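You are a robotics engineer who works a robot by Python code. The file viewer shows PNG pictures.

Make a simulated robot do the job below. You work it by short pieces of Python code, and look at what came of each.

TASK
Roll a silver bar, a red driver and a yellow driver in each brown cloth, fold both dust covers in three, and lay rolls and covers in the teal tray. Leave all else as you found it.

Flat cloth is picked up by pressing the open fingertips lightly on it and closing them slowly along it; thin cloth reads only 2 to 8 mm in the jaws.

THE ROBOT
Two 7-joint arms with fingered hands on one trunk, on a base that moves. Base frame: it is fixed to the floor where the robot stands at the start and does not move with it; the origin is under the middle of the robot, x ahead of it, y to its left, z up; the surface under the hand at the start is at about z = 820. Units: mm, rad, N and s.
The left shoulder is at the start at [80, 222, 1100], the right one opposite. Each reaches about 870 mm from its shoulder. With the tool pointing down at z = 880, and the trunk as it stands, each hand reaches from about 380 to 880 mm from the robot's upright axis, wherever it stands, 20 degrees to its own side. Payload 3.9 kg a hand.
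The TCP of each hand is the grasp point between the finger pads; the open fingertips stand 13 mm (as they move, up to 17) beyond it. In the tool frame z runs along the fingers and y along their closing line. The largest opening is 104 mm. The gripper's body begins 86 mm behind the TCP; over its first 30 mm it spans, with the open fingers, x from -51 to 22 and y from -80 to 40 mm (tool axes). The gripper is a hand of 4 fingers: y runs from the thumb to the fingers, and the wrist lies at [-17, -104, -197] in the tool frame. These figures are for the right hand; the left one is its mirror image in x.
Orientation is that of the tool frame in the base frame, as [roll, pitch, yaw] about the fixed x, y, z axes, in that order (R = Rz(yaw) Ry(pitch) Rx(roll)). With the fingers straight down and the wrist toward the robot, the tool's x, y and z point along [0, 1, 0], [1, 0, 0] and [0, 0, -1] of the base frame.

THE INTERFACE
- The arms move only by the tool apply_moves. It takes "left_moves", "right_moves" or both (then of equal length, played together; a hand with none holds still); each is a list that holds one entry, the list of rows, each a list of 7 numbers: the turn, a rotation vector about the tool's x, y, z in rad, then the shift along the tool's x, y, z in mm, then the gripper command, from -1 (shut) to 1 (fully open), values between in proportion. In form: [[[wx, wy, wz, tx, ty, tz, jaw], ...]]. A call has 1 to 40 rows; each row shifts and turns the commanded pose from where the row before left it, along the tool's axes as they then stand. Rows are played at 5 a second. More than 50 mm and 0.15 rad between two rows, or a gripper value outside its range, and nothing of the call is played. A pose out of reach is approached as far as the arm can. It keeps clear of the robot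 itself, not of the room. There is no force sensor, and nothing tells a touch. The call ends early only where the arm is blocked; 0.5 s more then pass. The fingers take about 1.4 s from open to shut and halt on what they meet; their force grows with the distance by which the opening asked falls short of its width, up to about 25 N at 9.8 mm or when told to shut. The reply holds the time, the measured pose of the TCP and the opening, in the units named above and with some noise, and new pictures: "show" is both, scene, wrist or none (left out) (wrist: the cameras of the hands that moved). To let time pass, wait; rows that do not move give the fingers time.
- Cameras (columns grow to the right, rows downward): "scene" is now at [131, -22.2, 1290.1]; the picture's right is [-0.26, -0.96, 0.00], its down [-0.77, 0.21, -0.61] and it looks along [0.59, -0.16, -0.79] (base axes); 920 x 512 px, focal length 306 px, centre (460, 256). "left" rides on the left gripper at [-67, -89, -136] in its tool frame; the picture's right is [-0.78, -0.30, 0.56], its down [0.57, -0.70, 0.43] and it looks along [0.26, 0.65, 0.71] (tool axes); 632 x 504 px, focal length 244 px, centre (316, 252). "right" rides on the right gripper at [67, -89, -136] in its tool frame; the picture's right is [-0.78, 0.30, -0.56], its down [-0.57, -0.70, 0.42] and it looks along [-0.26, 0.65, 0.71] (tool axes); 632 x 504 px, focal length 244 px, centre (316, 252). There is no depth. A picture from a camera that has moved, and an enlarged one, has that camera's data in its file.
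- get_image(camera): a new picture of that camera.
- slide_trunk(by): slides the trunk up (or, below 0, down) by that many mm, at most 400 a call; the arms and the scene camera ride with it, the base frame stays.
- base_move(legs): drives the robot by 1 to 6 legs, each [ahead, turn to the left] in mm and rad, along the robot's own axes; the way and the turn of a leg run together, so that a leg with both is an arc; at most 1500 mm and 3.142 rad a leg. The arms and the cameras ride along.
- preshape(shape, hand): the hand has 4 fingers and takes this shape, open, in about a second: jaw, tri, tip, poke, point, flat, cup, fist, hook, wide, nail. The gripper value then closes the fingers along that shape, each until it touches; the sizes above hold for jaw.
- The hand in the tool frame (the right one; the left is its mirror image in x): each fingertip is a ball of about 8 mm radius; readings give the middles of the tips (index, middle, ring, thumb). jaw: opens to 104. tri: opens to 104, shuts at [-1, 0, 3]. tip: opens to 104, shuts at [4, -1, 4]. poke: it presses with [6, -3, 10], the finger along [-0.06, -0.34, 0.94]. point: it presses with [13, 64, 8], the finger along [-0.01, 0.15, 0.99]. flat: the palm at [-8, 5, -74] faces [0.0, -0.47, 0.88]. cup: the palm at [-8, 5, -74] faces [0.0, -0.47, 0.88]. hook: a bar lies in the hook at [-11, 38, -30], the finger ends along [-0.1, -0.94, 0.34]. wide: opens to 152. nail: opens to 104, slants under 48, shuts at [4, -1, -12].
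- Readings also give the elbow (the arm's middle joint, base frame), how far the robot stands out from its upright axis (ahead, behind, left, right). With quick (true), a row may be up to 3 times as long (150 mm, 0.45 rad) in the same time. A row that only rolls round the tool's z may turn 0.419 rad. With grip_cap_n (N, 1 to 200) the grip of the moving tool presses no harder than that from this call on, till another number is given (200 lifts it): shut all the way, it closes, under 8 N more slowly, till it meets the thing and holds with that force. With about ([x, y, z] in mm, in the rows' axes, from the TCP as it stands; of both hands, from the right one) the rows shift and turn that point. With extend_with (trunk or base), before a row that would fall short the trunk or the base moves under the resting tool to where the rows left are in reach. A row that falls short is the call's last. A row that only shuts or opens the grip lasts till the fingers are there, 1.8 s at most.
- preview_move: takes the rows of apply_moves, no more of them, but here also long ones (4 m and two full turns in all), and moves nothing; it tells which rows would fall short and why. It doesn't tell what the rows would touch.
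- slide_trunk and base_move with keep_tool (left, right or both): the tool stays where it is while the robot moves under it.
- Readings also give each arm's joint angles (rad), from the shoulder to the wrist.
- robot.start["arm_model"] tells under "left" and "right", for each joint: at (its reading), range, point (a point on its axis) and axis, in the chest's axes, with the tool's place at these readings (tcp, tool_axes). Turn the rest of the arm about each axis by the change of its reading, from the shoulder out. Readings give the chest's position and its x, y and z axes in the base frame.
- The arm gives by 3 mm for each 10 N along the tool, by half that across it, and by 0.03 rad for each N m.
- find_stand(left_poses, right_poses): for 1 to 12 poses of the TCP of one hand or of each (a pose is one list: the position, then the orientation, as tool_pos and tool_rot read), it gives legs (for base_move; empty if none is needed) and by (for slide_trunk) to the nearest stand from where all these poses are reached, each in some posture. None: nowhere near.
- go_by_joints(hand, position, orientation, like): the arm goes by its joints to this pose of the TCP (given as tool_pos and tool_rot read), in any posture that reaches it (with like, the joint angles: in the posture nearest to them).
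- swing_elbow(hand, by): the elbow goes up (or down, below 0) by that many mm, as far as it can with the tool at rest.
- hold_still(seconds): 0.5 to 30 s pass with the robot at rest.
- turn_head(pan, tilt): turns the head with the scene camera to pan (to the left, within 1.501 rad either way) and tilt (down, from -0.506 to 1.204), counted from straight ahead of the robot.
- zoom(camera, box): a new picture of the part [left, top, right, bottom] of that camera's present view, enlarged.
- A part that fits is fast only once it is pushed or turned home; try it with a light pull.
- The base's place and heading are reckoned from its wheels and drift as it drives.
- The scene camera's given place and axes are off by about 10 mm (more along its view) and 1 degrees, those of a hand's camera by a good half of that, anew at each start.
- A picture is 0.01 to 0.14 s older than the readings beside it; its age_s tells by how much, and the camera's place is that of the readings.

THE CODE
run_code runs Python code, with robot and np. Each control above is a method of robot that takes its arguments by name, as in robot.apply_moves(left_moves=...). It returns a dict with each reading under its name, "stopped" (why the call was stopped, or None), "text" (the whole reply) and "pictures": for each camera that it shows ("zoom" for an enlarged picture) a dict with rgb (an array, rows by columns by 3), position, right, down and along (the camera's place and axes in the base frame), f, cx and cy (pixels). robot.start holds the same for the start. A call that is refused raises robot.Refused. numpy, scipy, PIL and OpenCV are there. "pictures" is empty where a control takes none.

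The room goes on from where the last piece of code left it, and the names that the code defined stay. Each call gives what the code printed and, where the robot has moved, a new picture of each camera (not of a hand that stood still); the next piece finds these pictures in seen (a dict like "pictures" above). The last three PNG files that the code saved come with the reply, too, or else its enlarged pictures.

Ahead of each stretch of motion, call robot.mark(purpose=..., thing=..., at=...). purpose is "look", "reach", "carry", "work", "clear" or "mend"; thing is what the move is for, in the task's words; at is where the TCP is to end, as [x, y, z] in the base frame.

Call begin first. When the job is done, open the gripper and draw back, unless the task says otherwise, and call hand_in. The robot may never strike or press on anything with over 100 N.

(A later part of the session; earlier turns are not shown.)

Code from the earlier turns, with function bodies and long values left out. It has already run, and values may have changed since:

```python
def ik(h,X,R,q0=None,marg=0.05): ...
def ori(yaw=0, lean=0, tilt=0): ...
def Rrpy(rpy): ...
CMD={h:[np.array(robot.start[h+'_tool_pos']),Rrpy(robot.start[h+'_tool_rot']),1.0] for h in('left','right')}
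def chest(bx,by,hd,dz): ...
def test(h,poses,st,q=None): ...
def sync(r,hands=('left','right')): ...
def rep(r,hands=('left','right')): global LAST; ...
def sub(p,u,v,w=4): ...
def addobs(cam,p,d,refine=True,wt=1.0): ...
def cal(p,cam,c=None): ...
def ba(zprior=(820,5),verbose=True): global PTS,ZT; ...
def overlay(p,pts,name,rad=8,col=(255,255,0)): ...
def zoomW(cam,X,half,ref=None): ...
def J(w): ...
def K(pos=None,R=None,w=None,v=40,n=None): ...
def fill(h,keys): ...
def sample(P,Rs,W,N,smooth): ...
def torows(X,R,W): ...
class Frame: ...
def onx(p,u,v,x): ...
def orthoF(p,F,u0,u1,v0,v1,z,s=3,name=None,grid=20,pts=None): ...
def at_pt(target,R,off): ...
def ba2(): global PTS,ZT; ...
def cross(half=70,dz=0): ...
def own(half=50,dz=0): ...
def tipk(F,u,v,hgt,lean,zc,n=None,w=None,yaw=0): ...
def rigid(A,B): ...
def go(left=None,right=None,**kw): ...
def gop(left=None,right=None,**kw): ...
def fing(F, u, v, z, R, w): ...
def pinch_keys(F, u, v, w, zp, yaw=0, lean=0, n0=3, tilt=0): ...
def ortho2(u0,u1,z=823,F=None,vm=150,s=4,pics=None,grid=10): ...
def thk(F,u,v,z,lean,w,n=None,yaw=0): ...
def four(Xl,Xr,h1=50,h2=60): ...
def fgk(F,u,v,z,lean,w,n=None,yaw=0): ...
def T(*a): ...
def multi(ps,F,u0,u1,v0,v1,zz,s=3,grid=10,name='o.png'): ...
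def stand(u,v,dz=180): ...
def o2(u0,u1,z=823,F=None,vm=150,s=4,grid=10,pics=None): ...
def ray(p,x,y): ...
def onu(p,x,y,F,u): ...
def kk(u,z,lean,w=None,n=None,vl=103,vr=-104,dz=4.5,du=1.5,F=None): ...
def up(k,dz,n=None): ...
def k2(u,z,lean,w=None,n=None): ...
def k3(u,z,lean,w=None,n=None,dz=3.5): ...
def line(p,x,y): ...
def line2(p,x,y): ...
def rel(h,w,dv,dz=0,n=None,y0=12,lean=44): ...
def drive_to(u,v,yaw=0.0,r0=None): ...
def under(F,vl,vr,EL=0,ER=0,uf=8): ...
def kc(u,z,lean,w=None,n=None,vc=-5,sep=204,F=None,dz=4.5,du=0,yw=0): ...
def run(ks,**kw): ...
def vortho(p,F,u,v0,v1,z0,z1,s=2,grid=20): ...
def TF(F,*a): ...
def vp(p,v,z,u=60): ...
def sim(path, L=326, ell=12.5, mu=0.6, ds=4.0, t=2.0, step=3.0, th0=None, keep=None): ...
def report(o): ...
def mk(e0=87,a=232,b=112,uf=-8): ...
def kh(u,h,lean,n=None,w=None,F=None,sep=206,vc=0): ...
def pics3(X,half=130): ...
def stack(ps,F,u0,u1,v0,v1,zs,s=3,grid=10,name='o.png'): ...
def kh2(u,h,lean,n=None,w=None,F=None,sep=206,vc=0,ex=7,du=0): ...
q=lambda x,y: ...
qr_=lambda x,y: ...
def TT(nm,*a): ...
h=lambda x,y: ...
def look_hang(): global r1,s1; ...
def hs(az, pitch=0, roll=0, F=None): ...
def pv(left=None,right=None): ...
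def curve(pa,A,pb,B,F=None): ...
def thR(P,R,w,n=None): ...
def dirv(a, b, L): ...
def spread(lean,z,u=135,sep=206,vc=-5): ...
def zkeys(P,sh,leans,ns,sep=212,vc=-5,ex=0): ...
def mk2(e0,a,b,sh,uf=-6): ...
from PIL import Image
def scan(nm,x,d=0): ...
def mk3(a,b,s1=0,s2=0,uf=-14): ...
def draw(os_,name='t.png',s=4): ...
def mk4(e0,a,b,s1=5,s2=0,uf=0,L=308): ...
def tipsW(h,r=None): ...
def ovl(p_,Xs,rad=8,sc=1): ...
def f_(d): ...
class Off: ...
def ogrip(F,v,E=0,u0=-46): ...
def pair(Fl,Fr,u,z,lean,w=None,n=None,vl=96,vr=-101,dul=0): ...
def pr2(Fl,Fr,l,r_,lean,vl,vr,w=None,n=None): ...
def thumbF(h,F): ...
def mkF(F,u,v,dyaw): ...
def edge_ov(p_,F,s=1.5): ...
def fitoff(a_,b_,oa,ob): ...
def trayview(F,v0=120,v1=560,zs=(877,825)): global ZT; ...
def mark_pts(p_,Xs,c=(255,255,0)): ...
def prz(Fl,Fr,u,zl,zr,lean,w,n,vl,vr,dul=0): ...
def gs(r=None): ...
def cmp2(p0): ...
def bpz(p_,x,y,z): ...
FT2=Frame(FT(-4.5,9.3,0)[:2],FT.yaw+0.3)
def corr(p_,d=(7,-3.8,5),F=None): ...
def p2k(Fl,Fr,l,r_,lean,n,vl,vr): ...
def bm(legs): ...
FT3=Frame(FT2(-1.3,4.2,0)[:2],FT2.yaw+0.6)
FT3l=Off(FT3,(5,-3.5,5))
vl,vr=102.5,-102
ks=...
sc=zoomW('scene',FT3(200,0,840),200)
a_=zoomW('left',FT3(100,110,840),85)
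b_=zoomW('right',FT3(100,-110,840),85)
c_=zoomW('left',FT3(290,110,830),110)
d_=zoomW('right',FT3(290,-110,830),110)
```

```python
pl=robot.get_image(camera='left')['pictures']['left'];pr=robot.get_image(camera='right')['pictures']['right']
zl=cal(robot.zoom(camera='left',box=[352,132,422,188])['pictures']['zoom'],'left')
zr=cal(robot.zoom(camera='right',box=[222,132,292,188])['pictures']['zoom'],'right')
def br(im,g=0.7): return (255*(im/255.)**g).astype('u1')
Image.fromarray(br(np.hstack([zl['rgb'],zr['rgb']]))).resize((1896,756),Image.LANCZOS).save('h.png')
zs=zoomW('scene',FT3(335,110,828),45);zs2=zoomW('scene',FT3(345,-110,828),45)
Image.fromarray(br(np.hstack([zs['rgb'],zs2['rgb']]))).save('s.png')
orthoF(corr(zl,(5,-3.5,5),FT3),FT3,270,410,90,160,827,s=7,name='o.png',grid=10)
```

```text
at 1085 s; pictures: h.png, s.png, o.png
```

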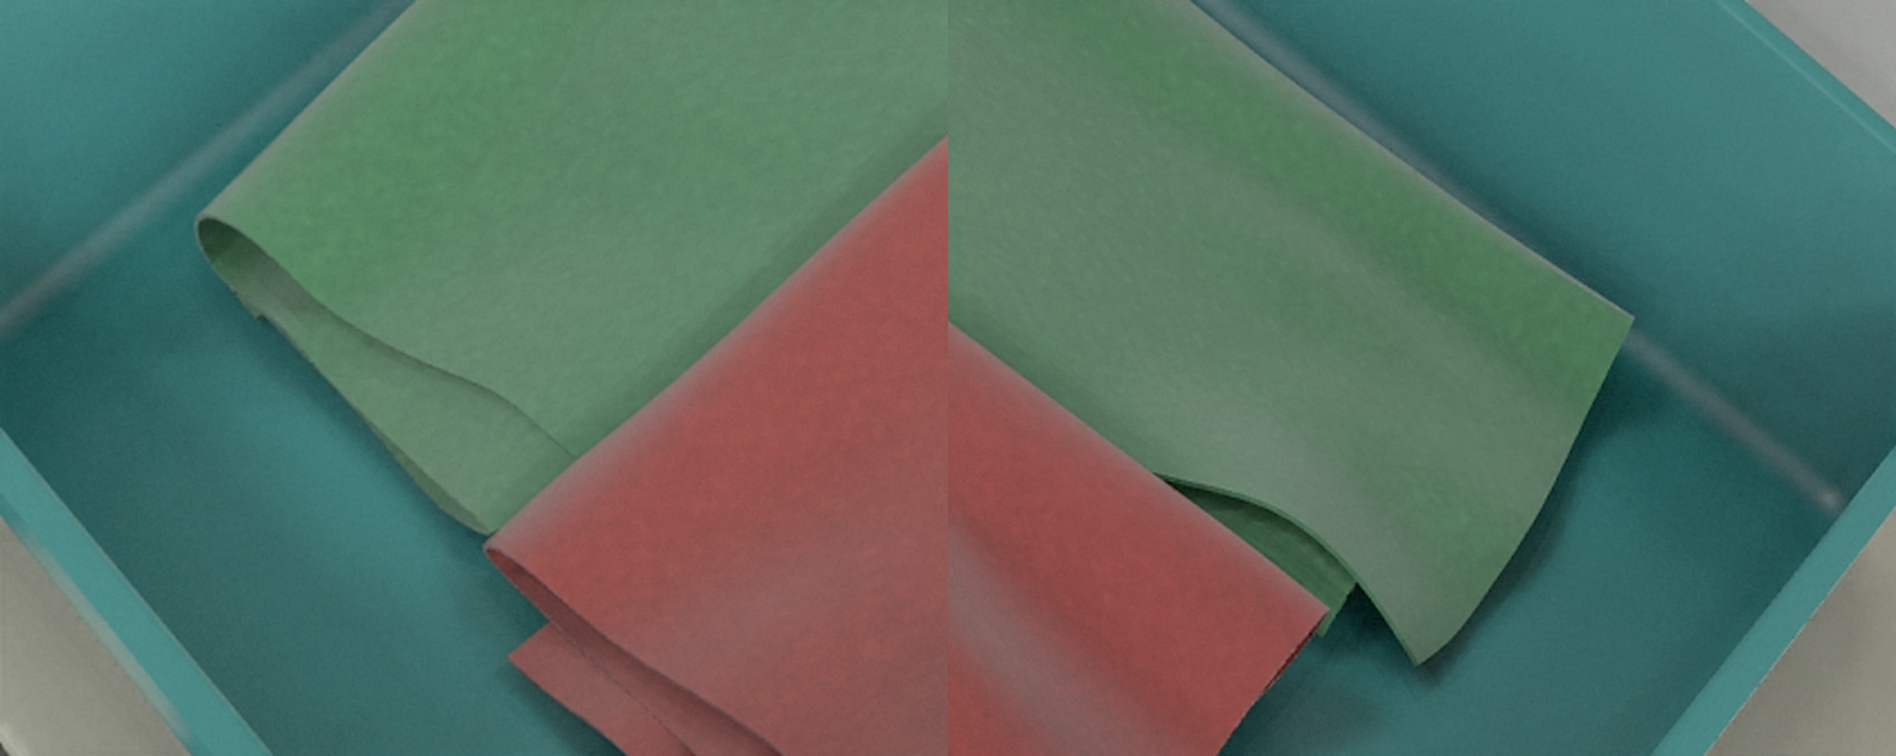

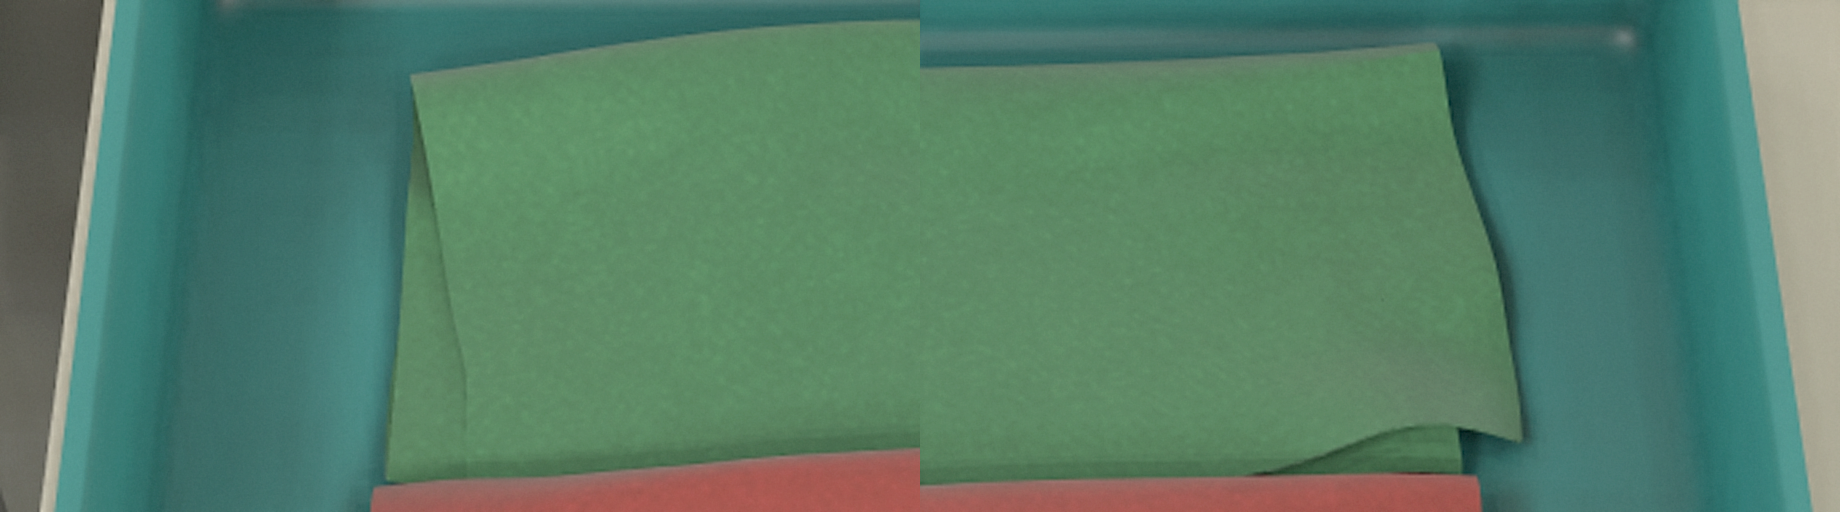

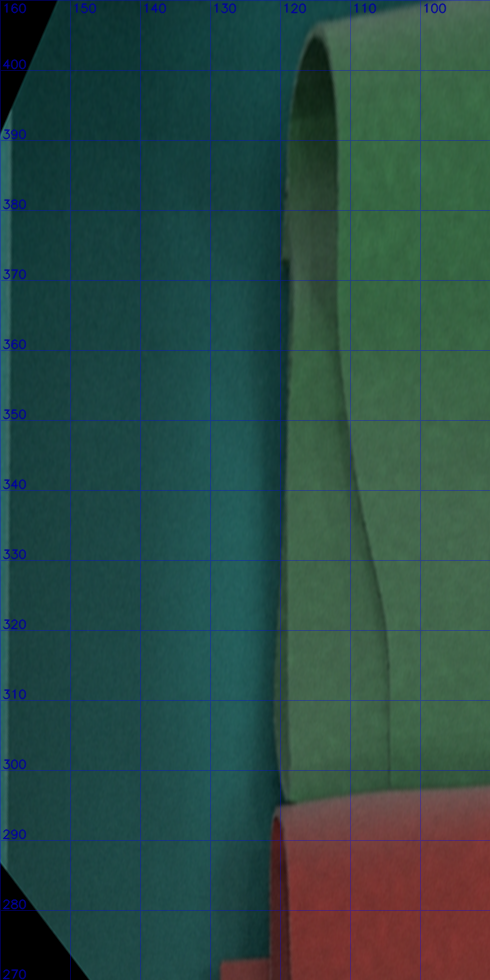

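```python
L=[K(FT3l(170,290,975),FT3.R(-10,-2),None,n=4),K(FT3l(330,280,925),FT3.R(-25,0),None,n=5)]
R_=[K(FT3(170,-290,975),FT3.R(10,-2),None,n=4),K(FT3(335,-280,925),FT3.R(25,0),None,n=5)]
for h,k in(('left',L[-1]),('right',R_[-1])):
    s_=-1 if h=='left' else 1
    print(h,'cam',FT3.inv(k['pos']+k['R']@np.array([s_*67,-89,-136])).round(),'fingers',FT3.inv(k['pos']+k['R']@np.array([0,70,10])).round(),FT3.inv(k['pos']+k['R']@np.array([-s_*50,70,10])).round())
print(pv(L,R_))
```

```text
left cam [ 216.  260. 1056.] fingers [388. 254. 910.] [410. 299. 910.]
right cam [ 226. -257. 1061.] fingers [ 398. -250.  915.] [ 420. -296.  915.]
every row is in reach
at 1087 s; pictures: scene
```

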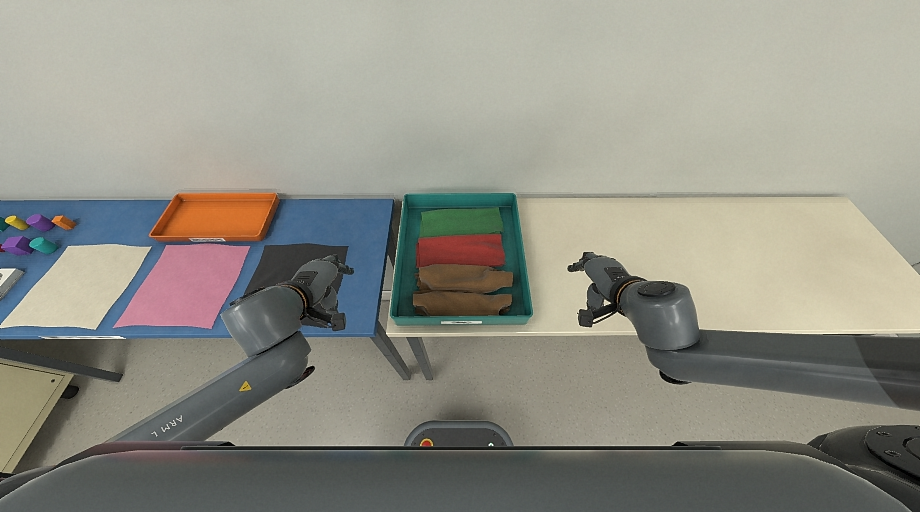

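```python
L=[K(FT3l(170,295,975),FT3.R(-12,-2),None,n=4),K(FT3l(322,305,925),FT3.R(-30,0),None,n=5)]
R_=[K(FT3(170,-295,975),FT3.R(12,-2),None,n=4),K(FT3(326,-305,925),FT3.R(30,0),None,n=5)]
robot.mark(purpose="look",thing="green dust cover",at=[float(x) for x in L[-1]['pos']])
r=gop(left=L,right=R_)
zl=zoomW('left',FT3(335,122,822),48);zr=zoomW('right',FT3(350,-125,830),48)
Image.fromarray(br(zl['rgb'])).resize((1264,1008),Image.LANCZOS).save('h.png')
Image.fromarray(br(zr['rgb'])).resize((1264,1008),Image.LANCZOS).save('x.png')
```

```text
t 1090.5 stopped None chest [-62.3, 551.5, 1394.4]
  left [664.4 791.  919.2] d [ 0.71 -0.48 -0.8 ] dR [-0.1  0.3  0.3] w 97.8 elb [264.0, 883.0, 1256.1] q [0.803, 0.695, -0.922, 0.859, 1.449, -0.632, -0.454]
    tips [[-11.7, 55.8, 4.1], [11.0, 58.3, 5.0], [34.8, 57.5, 1.3], [0.3, -58.0, 1.1]] z [915.0, 913.9, 917.5, 918.3]
  right [623.4 180.4 924.5] d [ 0.78  1.11 -0.5 ] dR [0.  0.2 0.2] w 93.6 elb [245.9, 200.9, 1303.1] q [1.182, 0.592, -2.522, 0.524, 0.712, 0.541, 1.532]
    tips [[13.1, 56.5, 4.6], [-11.6, 57.6, 3.9], [-35.0, 58.0, 0.8], [-0.2, -57.7, 1.5]] z [919.7, 920.4, 923.4, 923.2]
at 1093 s; pictures: scene, right, left, h.png, x.png
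```

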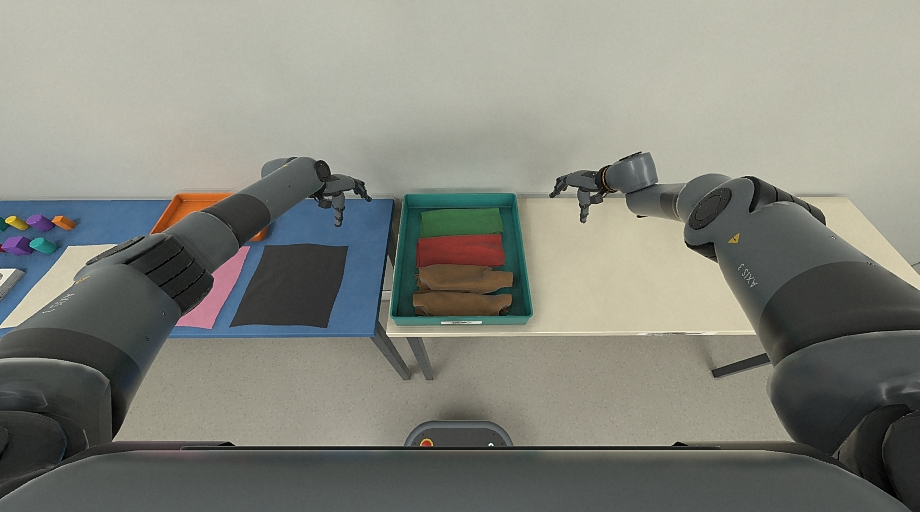

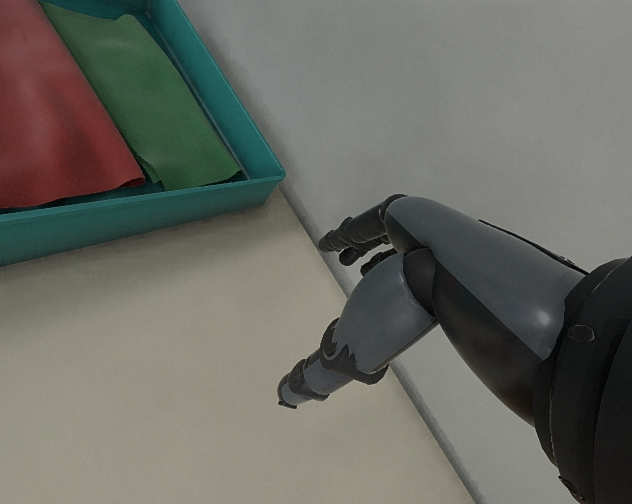

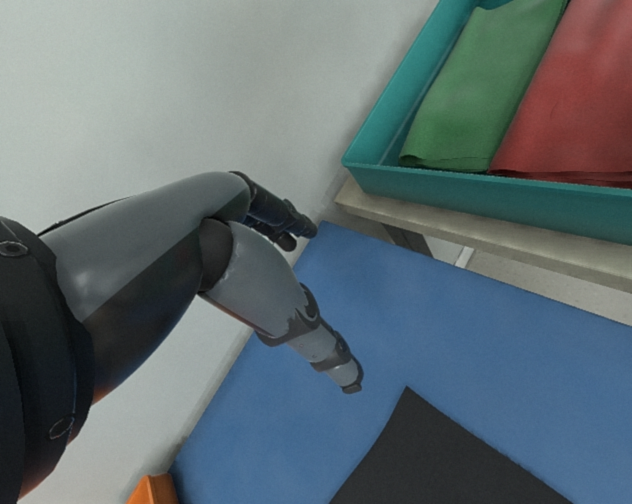

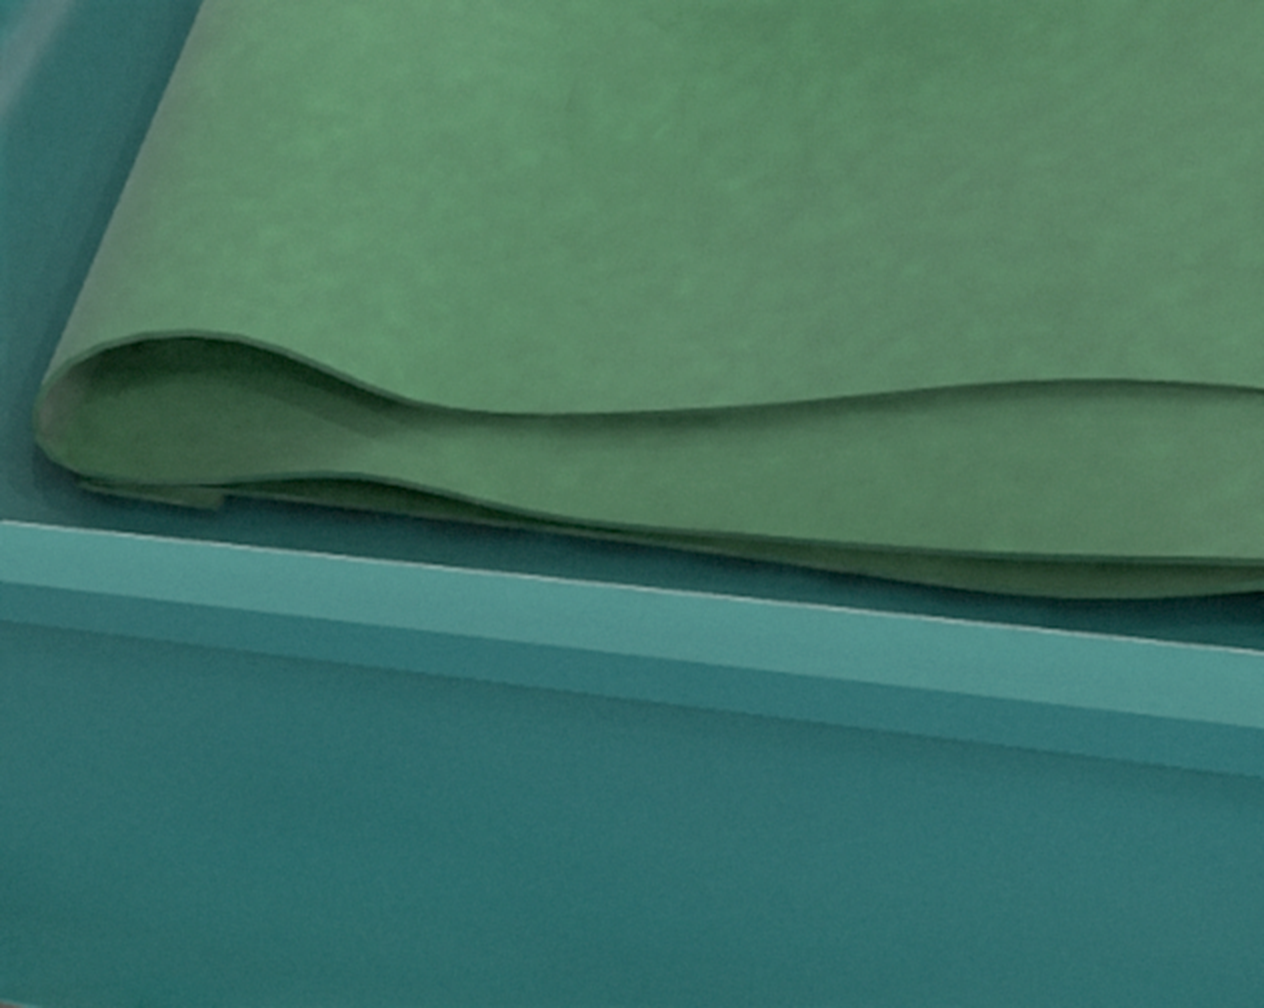

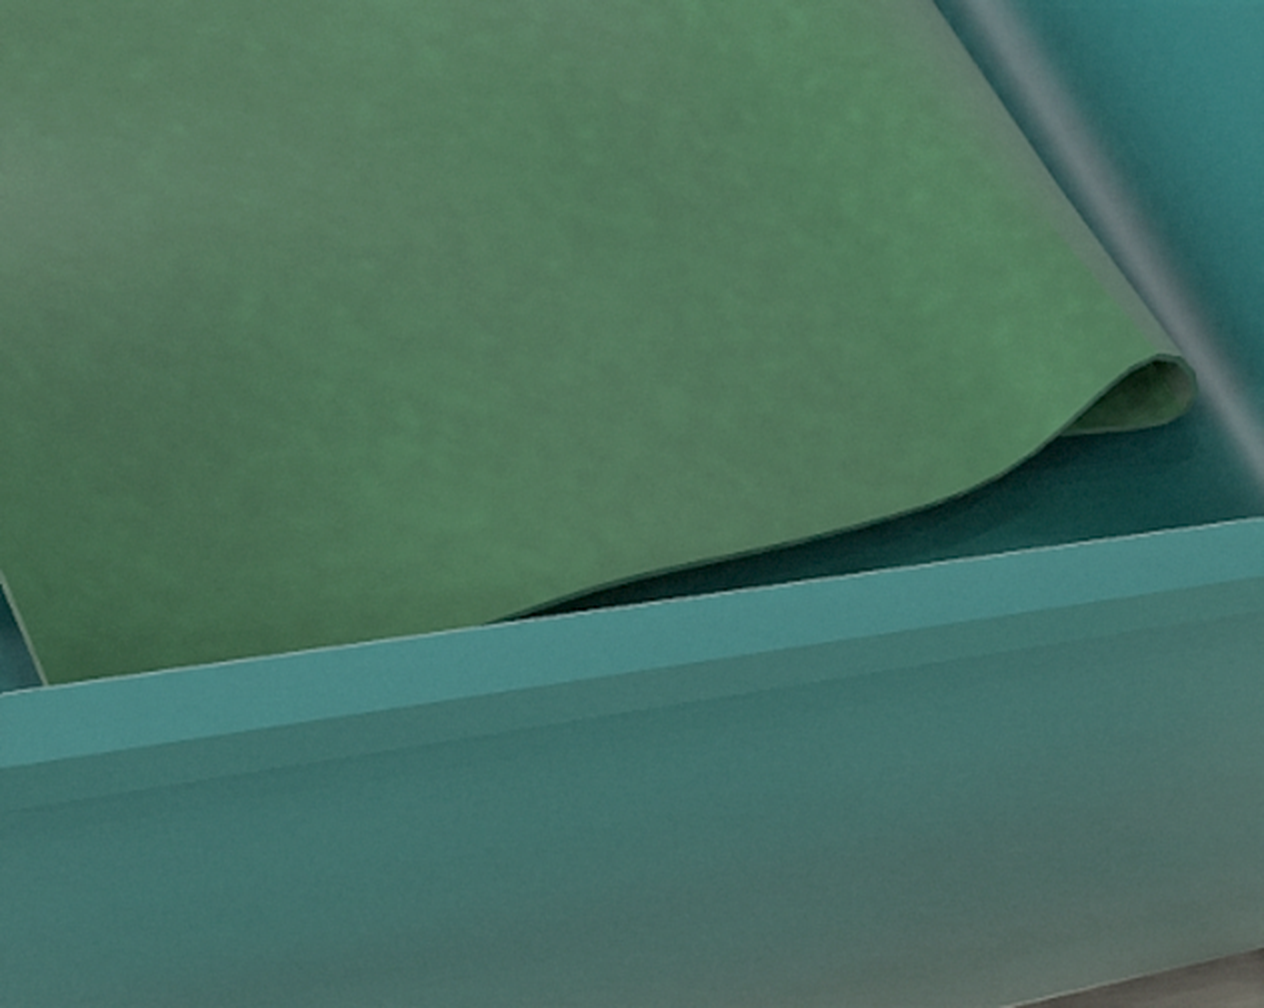

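```python
L=[K(FT3l(190,295,975),FT3.R(-15,-2),None,n=4),K(FT3l(20,260,1010),FT3.R(0,-5),104,n=5)]
R_=[K(FT3(190,-295,975),FT3.R(15,-2),None,n=4),K(FT3(20,-260,1010),FT3.R(0,-5),104,n=5)]
robot.mark(purpose="clear",thing="teal tray",at=[float(x) for x in L[-1]['pos']])
r=gop(left=L,right=R_)
Image.fromarray(zoomW('scene',FT3(200,0,840),220)['rgb']).resize((1840,1024),Image.LANCZOS).save('s.png')
```

```text
t 1097.2 stopped None chest [-62.8, 551.9, 1395.0]
  left [ 359.   772.3 1005.4] d [-0.02  1.04  0.4 ] dR [-0.1 -0.2 -0.1] w 103.0 elb [-8.0, 1029.8, 1274.0] q [-0.384, 1.169, -0.536, 2.356, -0.089, -0.885, 1.215]
    tips [[-12.2, 57.3, 2.7], [11.2, 58.4, 4.0], [34.7, 60.5, 1.2], [0.8, -60.1, 1.5]] z [1007.9, 1006.7, 1009.6, 998.5]
  right [ 320.5  249.6 1009.5] d [-0.81  0.5  -0.5 ] dR [ 0.2 -0.2  0.1] w 101.2 elb [18.0, 32.9, 1406.0] q [0.543, 1.658, -1.539, 2.342, -0.265, -0.766, 1.913]
    tips [[11.7, 59.0, 3.0], [-11.2, 59.2, 4.3], [-35.4, 60.0, 1.0], [-0.7, -60.8, 0.8]] z [1011.9, 1010.5, 1013.8, 1003.2]
at 1097 s; pictures: scene, right, left, s.png
```

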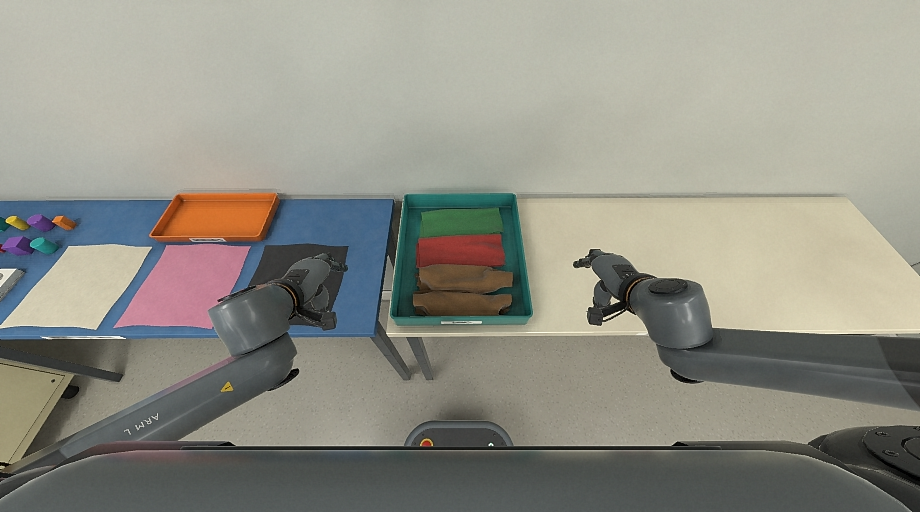

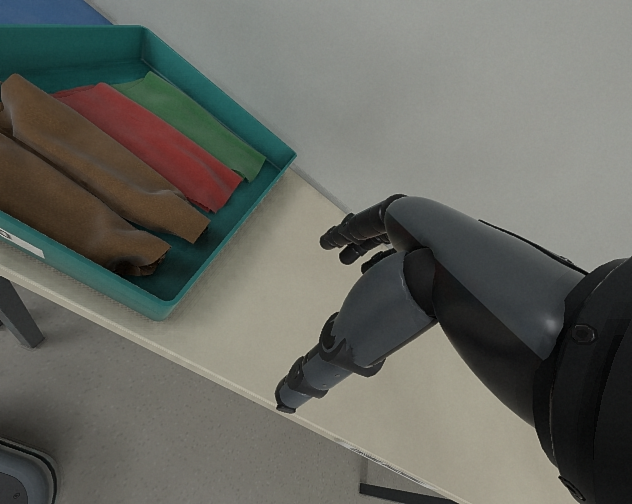

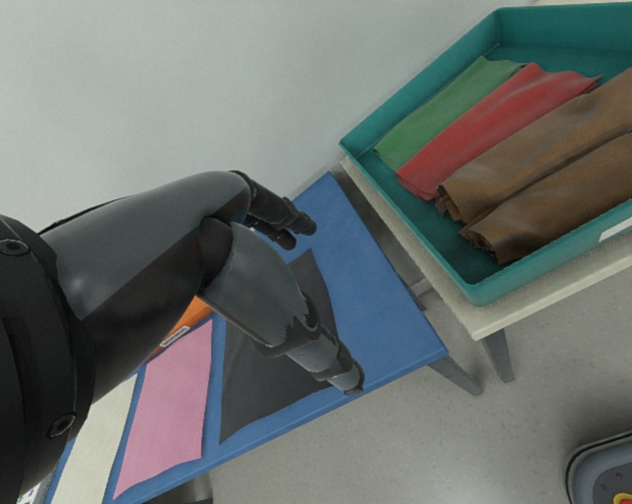

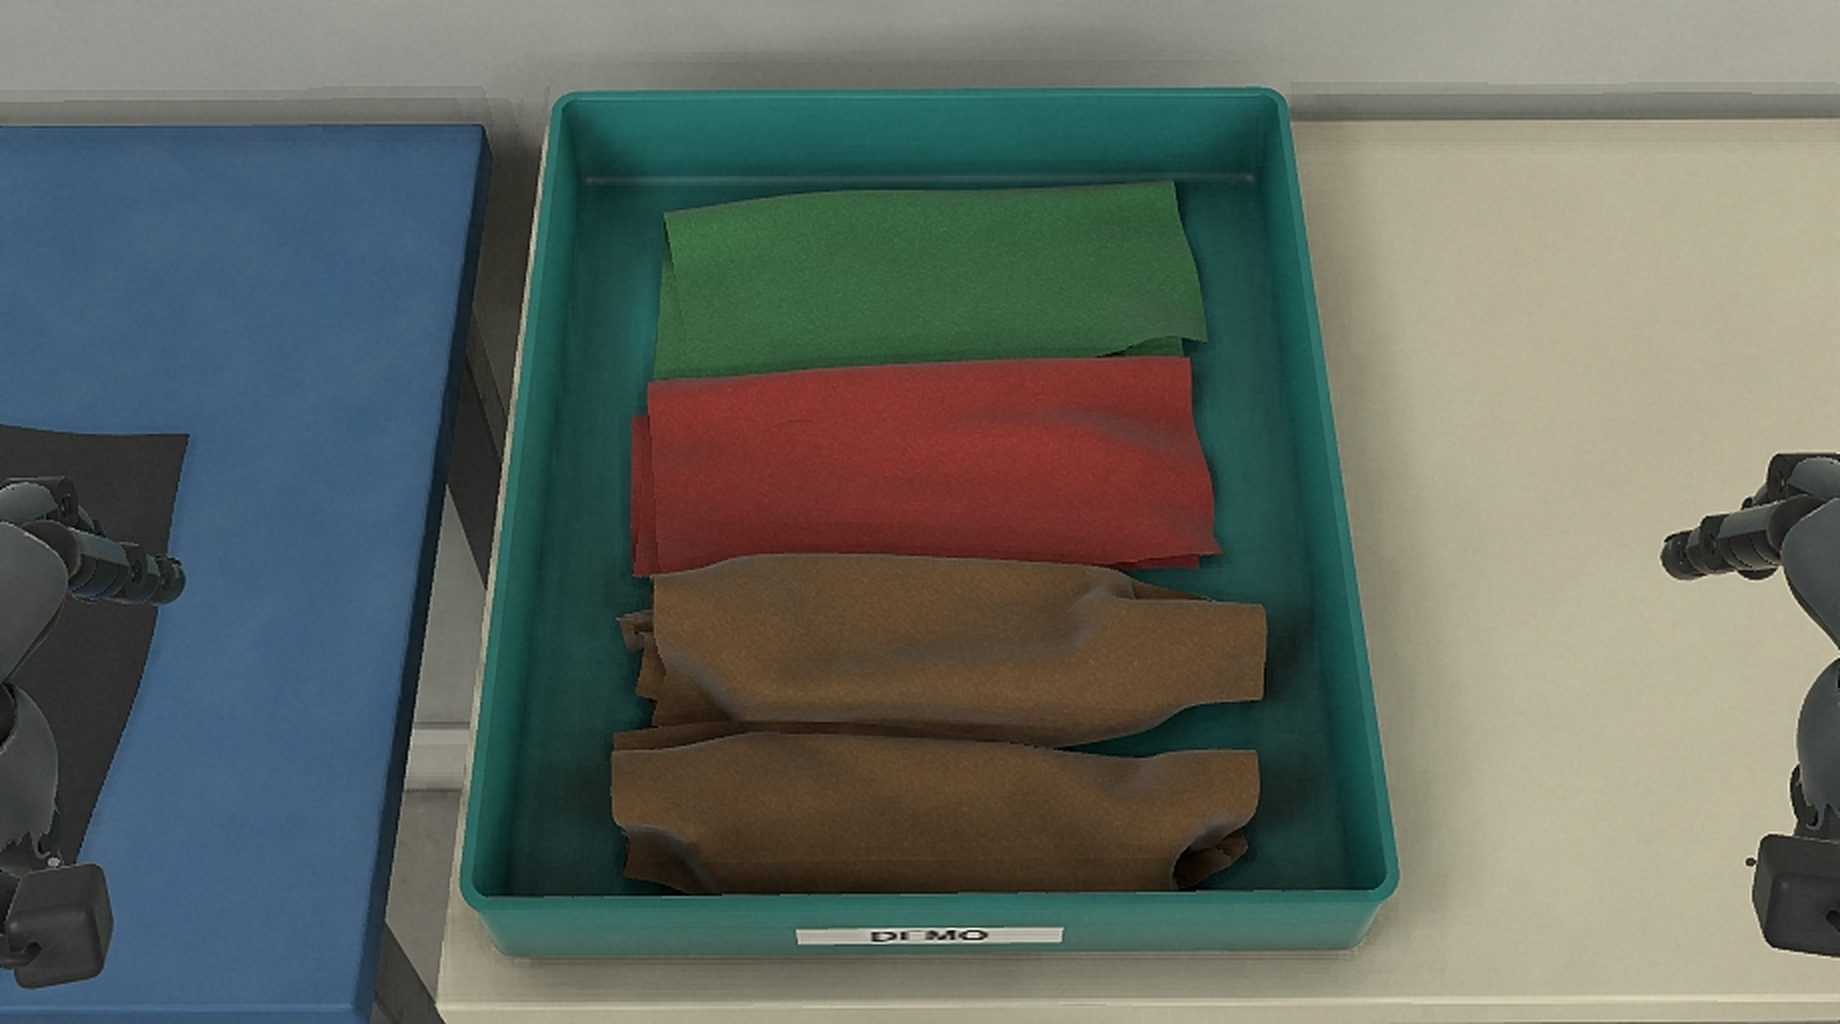

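Request:
hand_in()

```text
Handed in.
```

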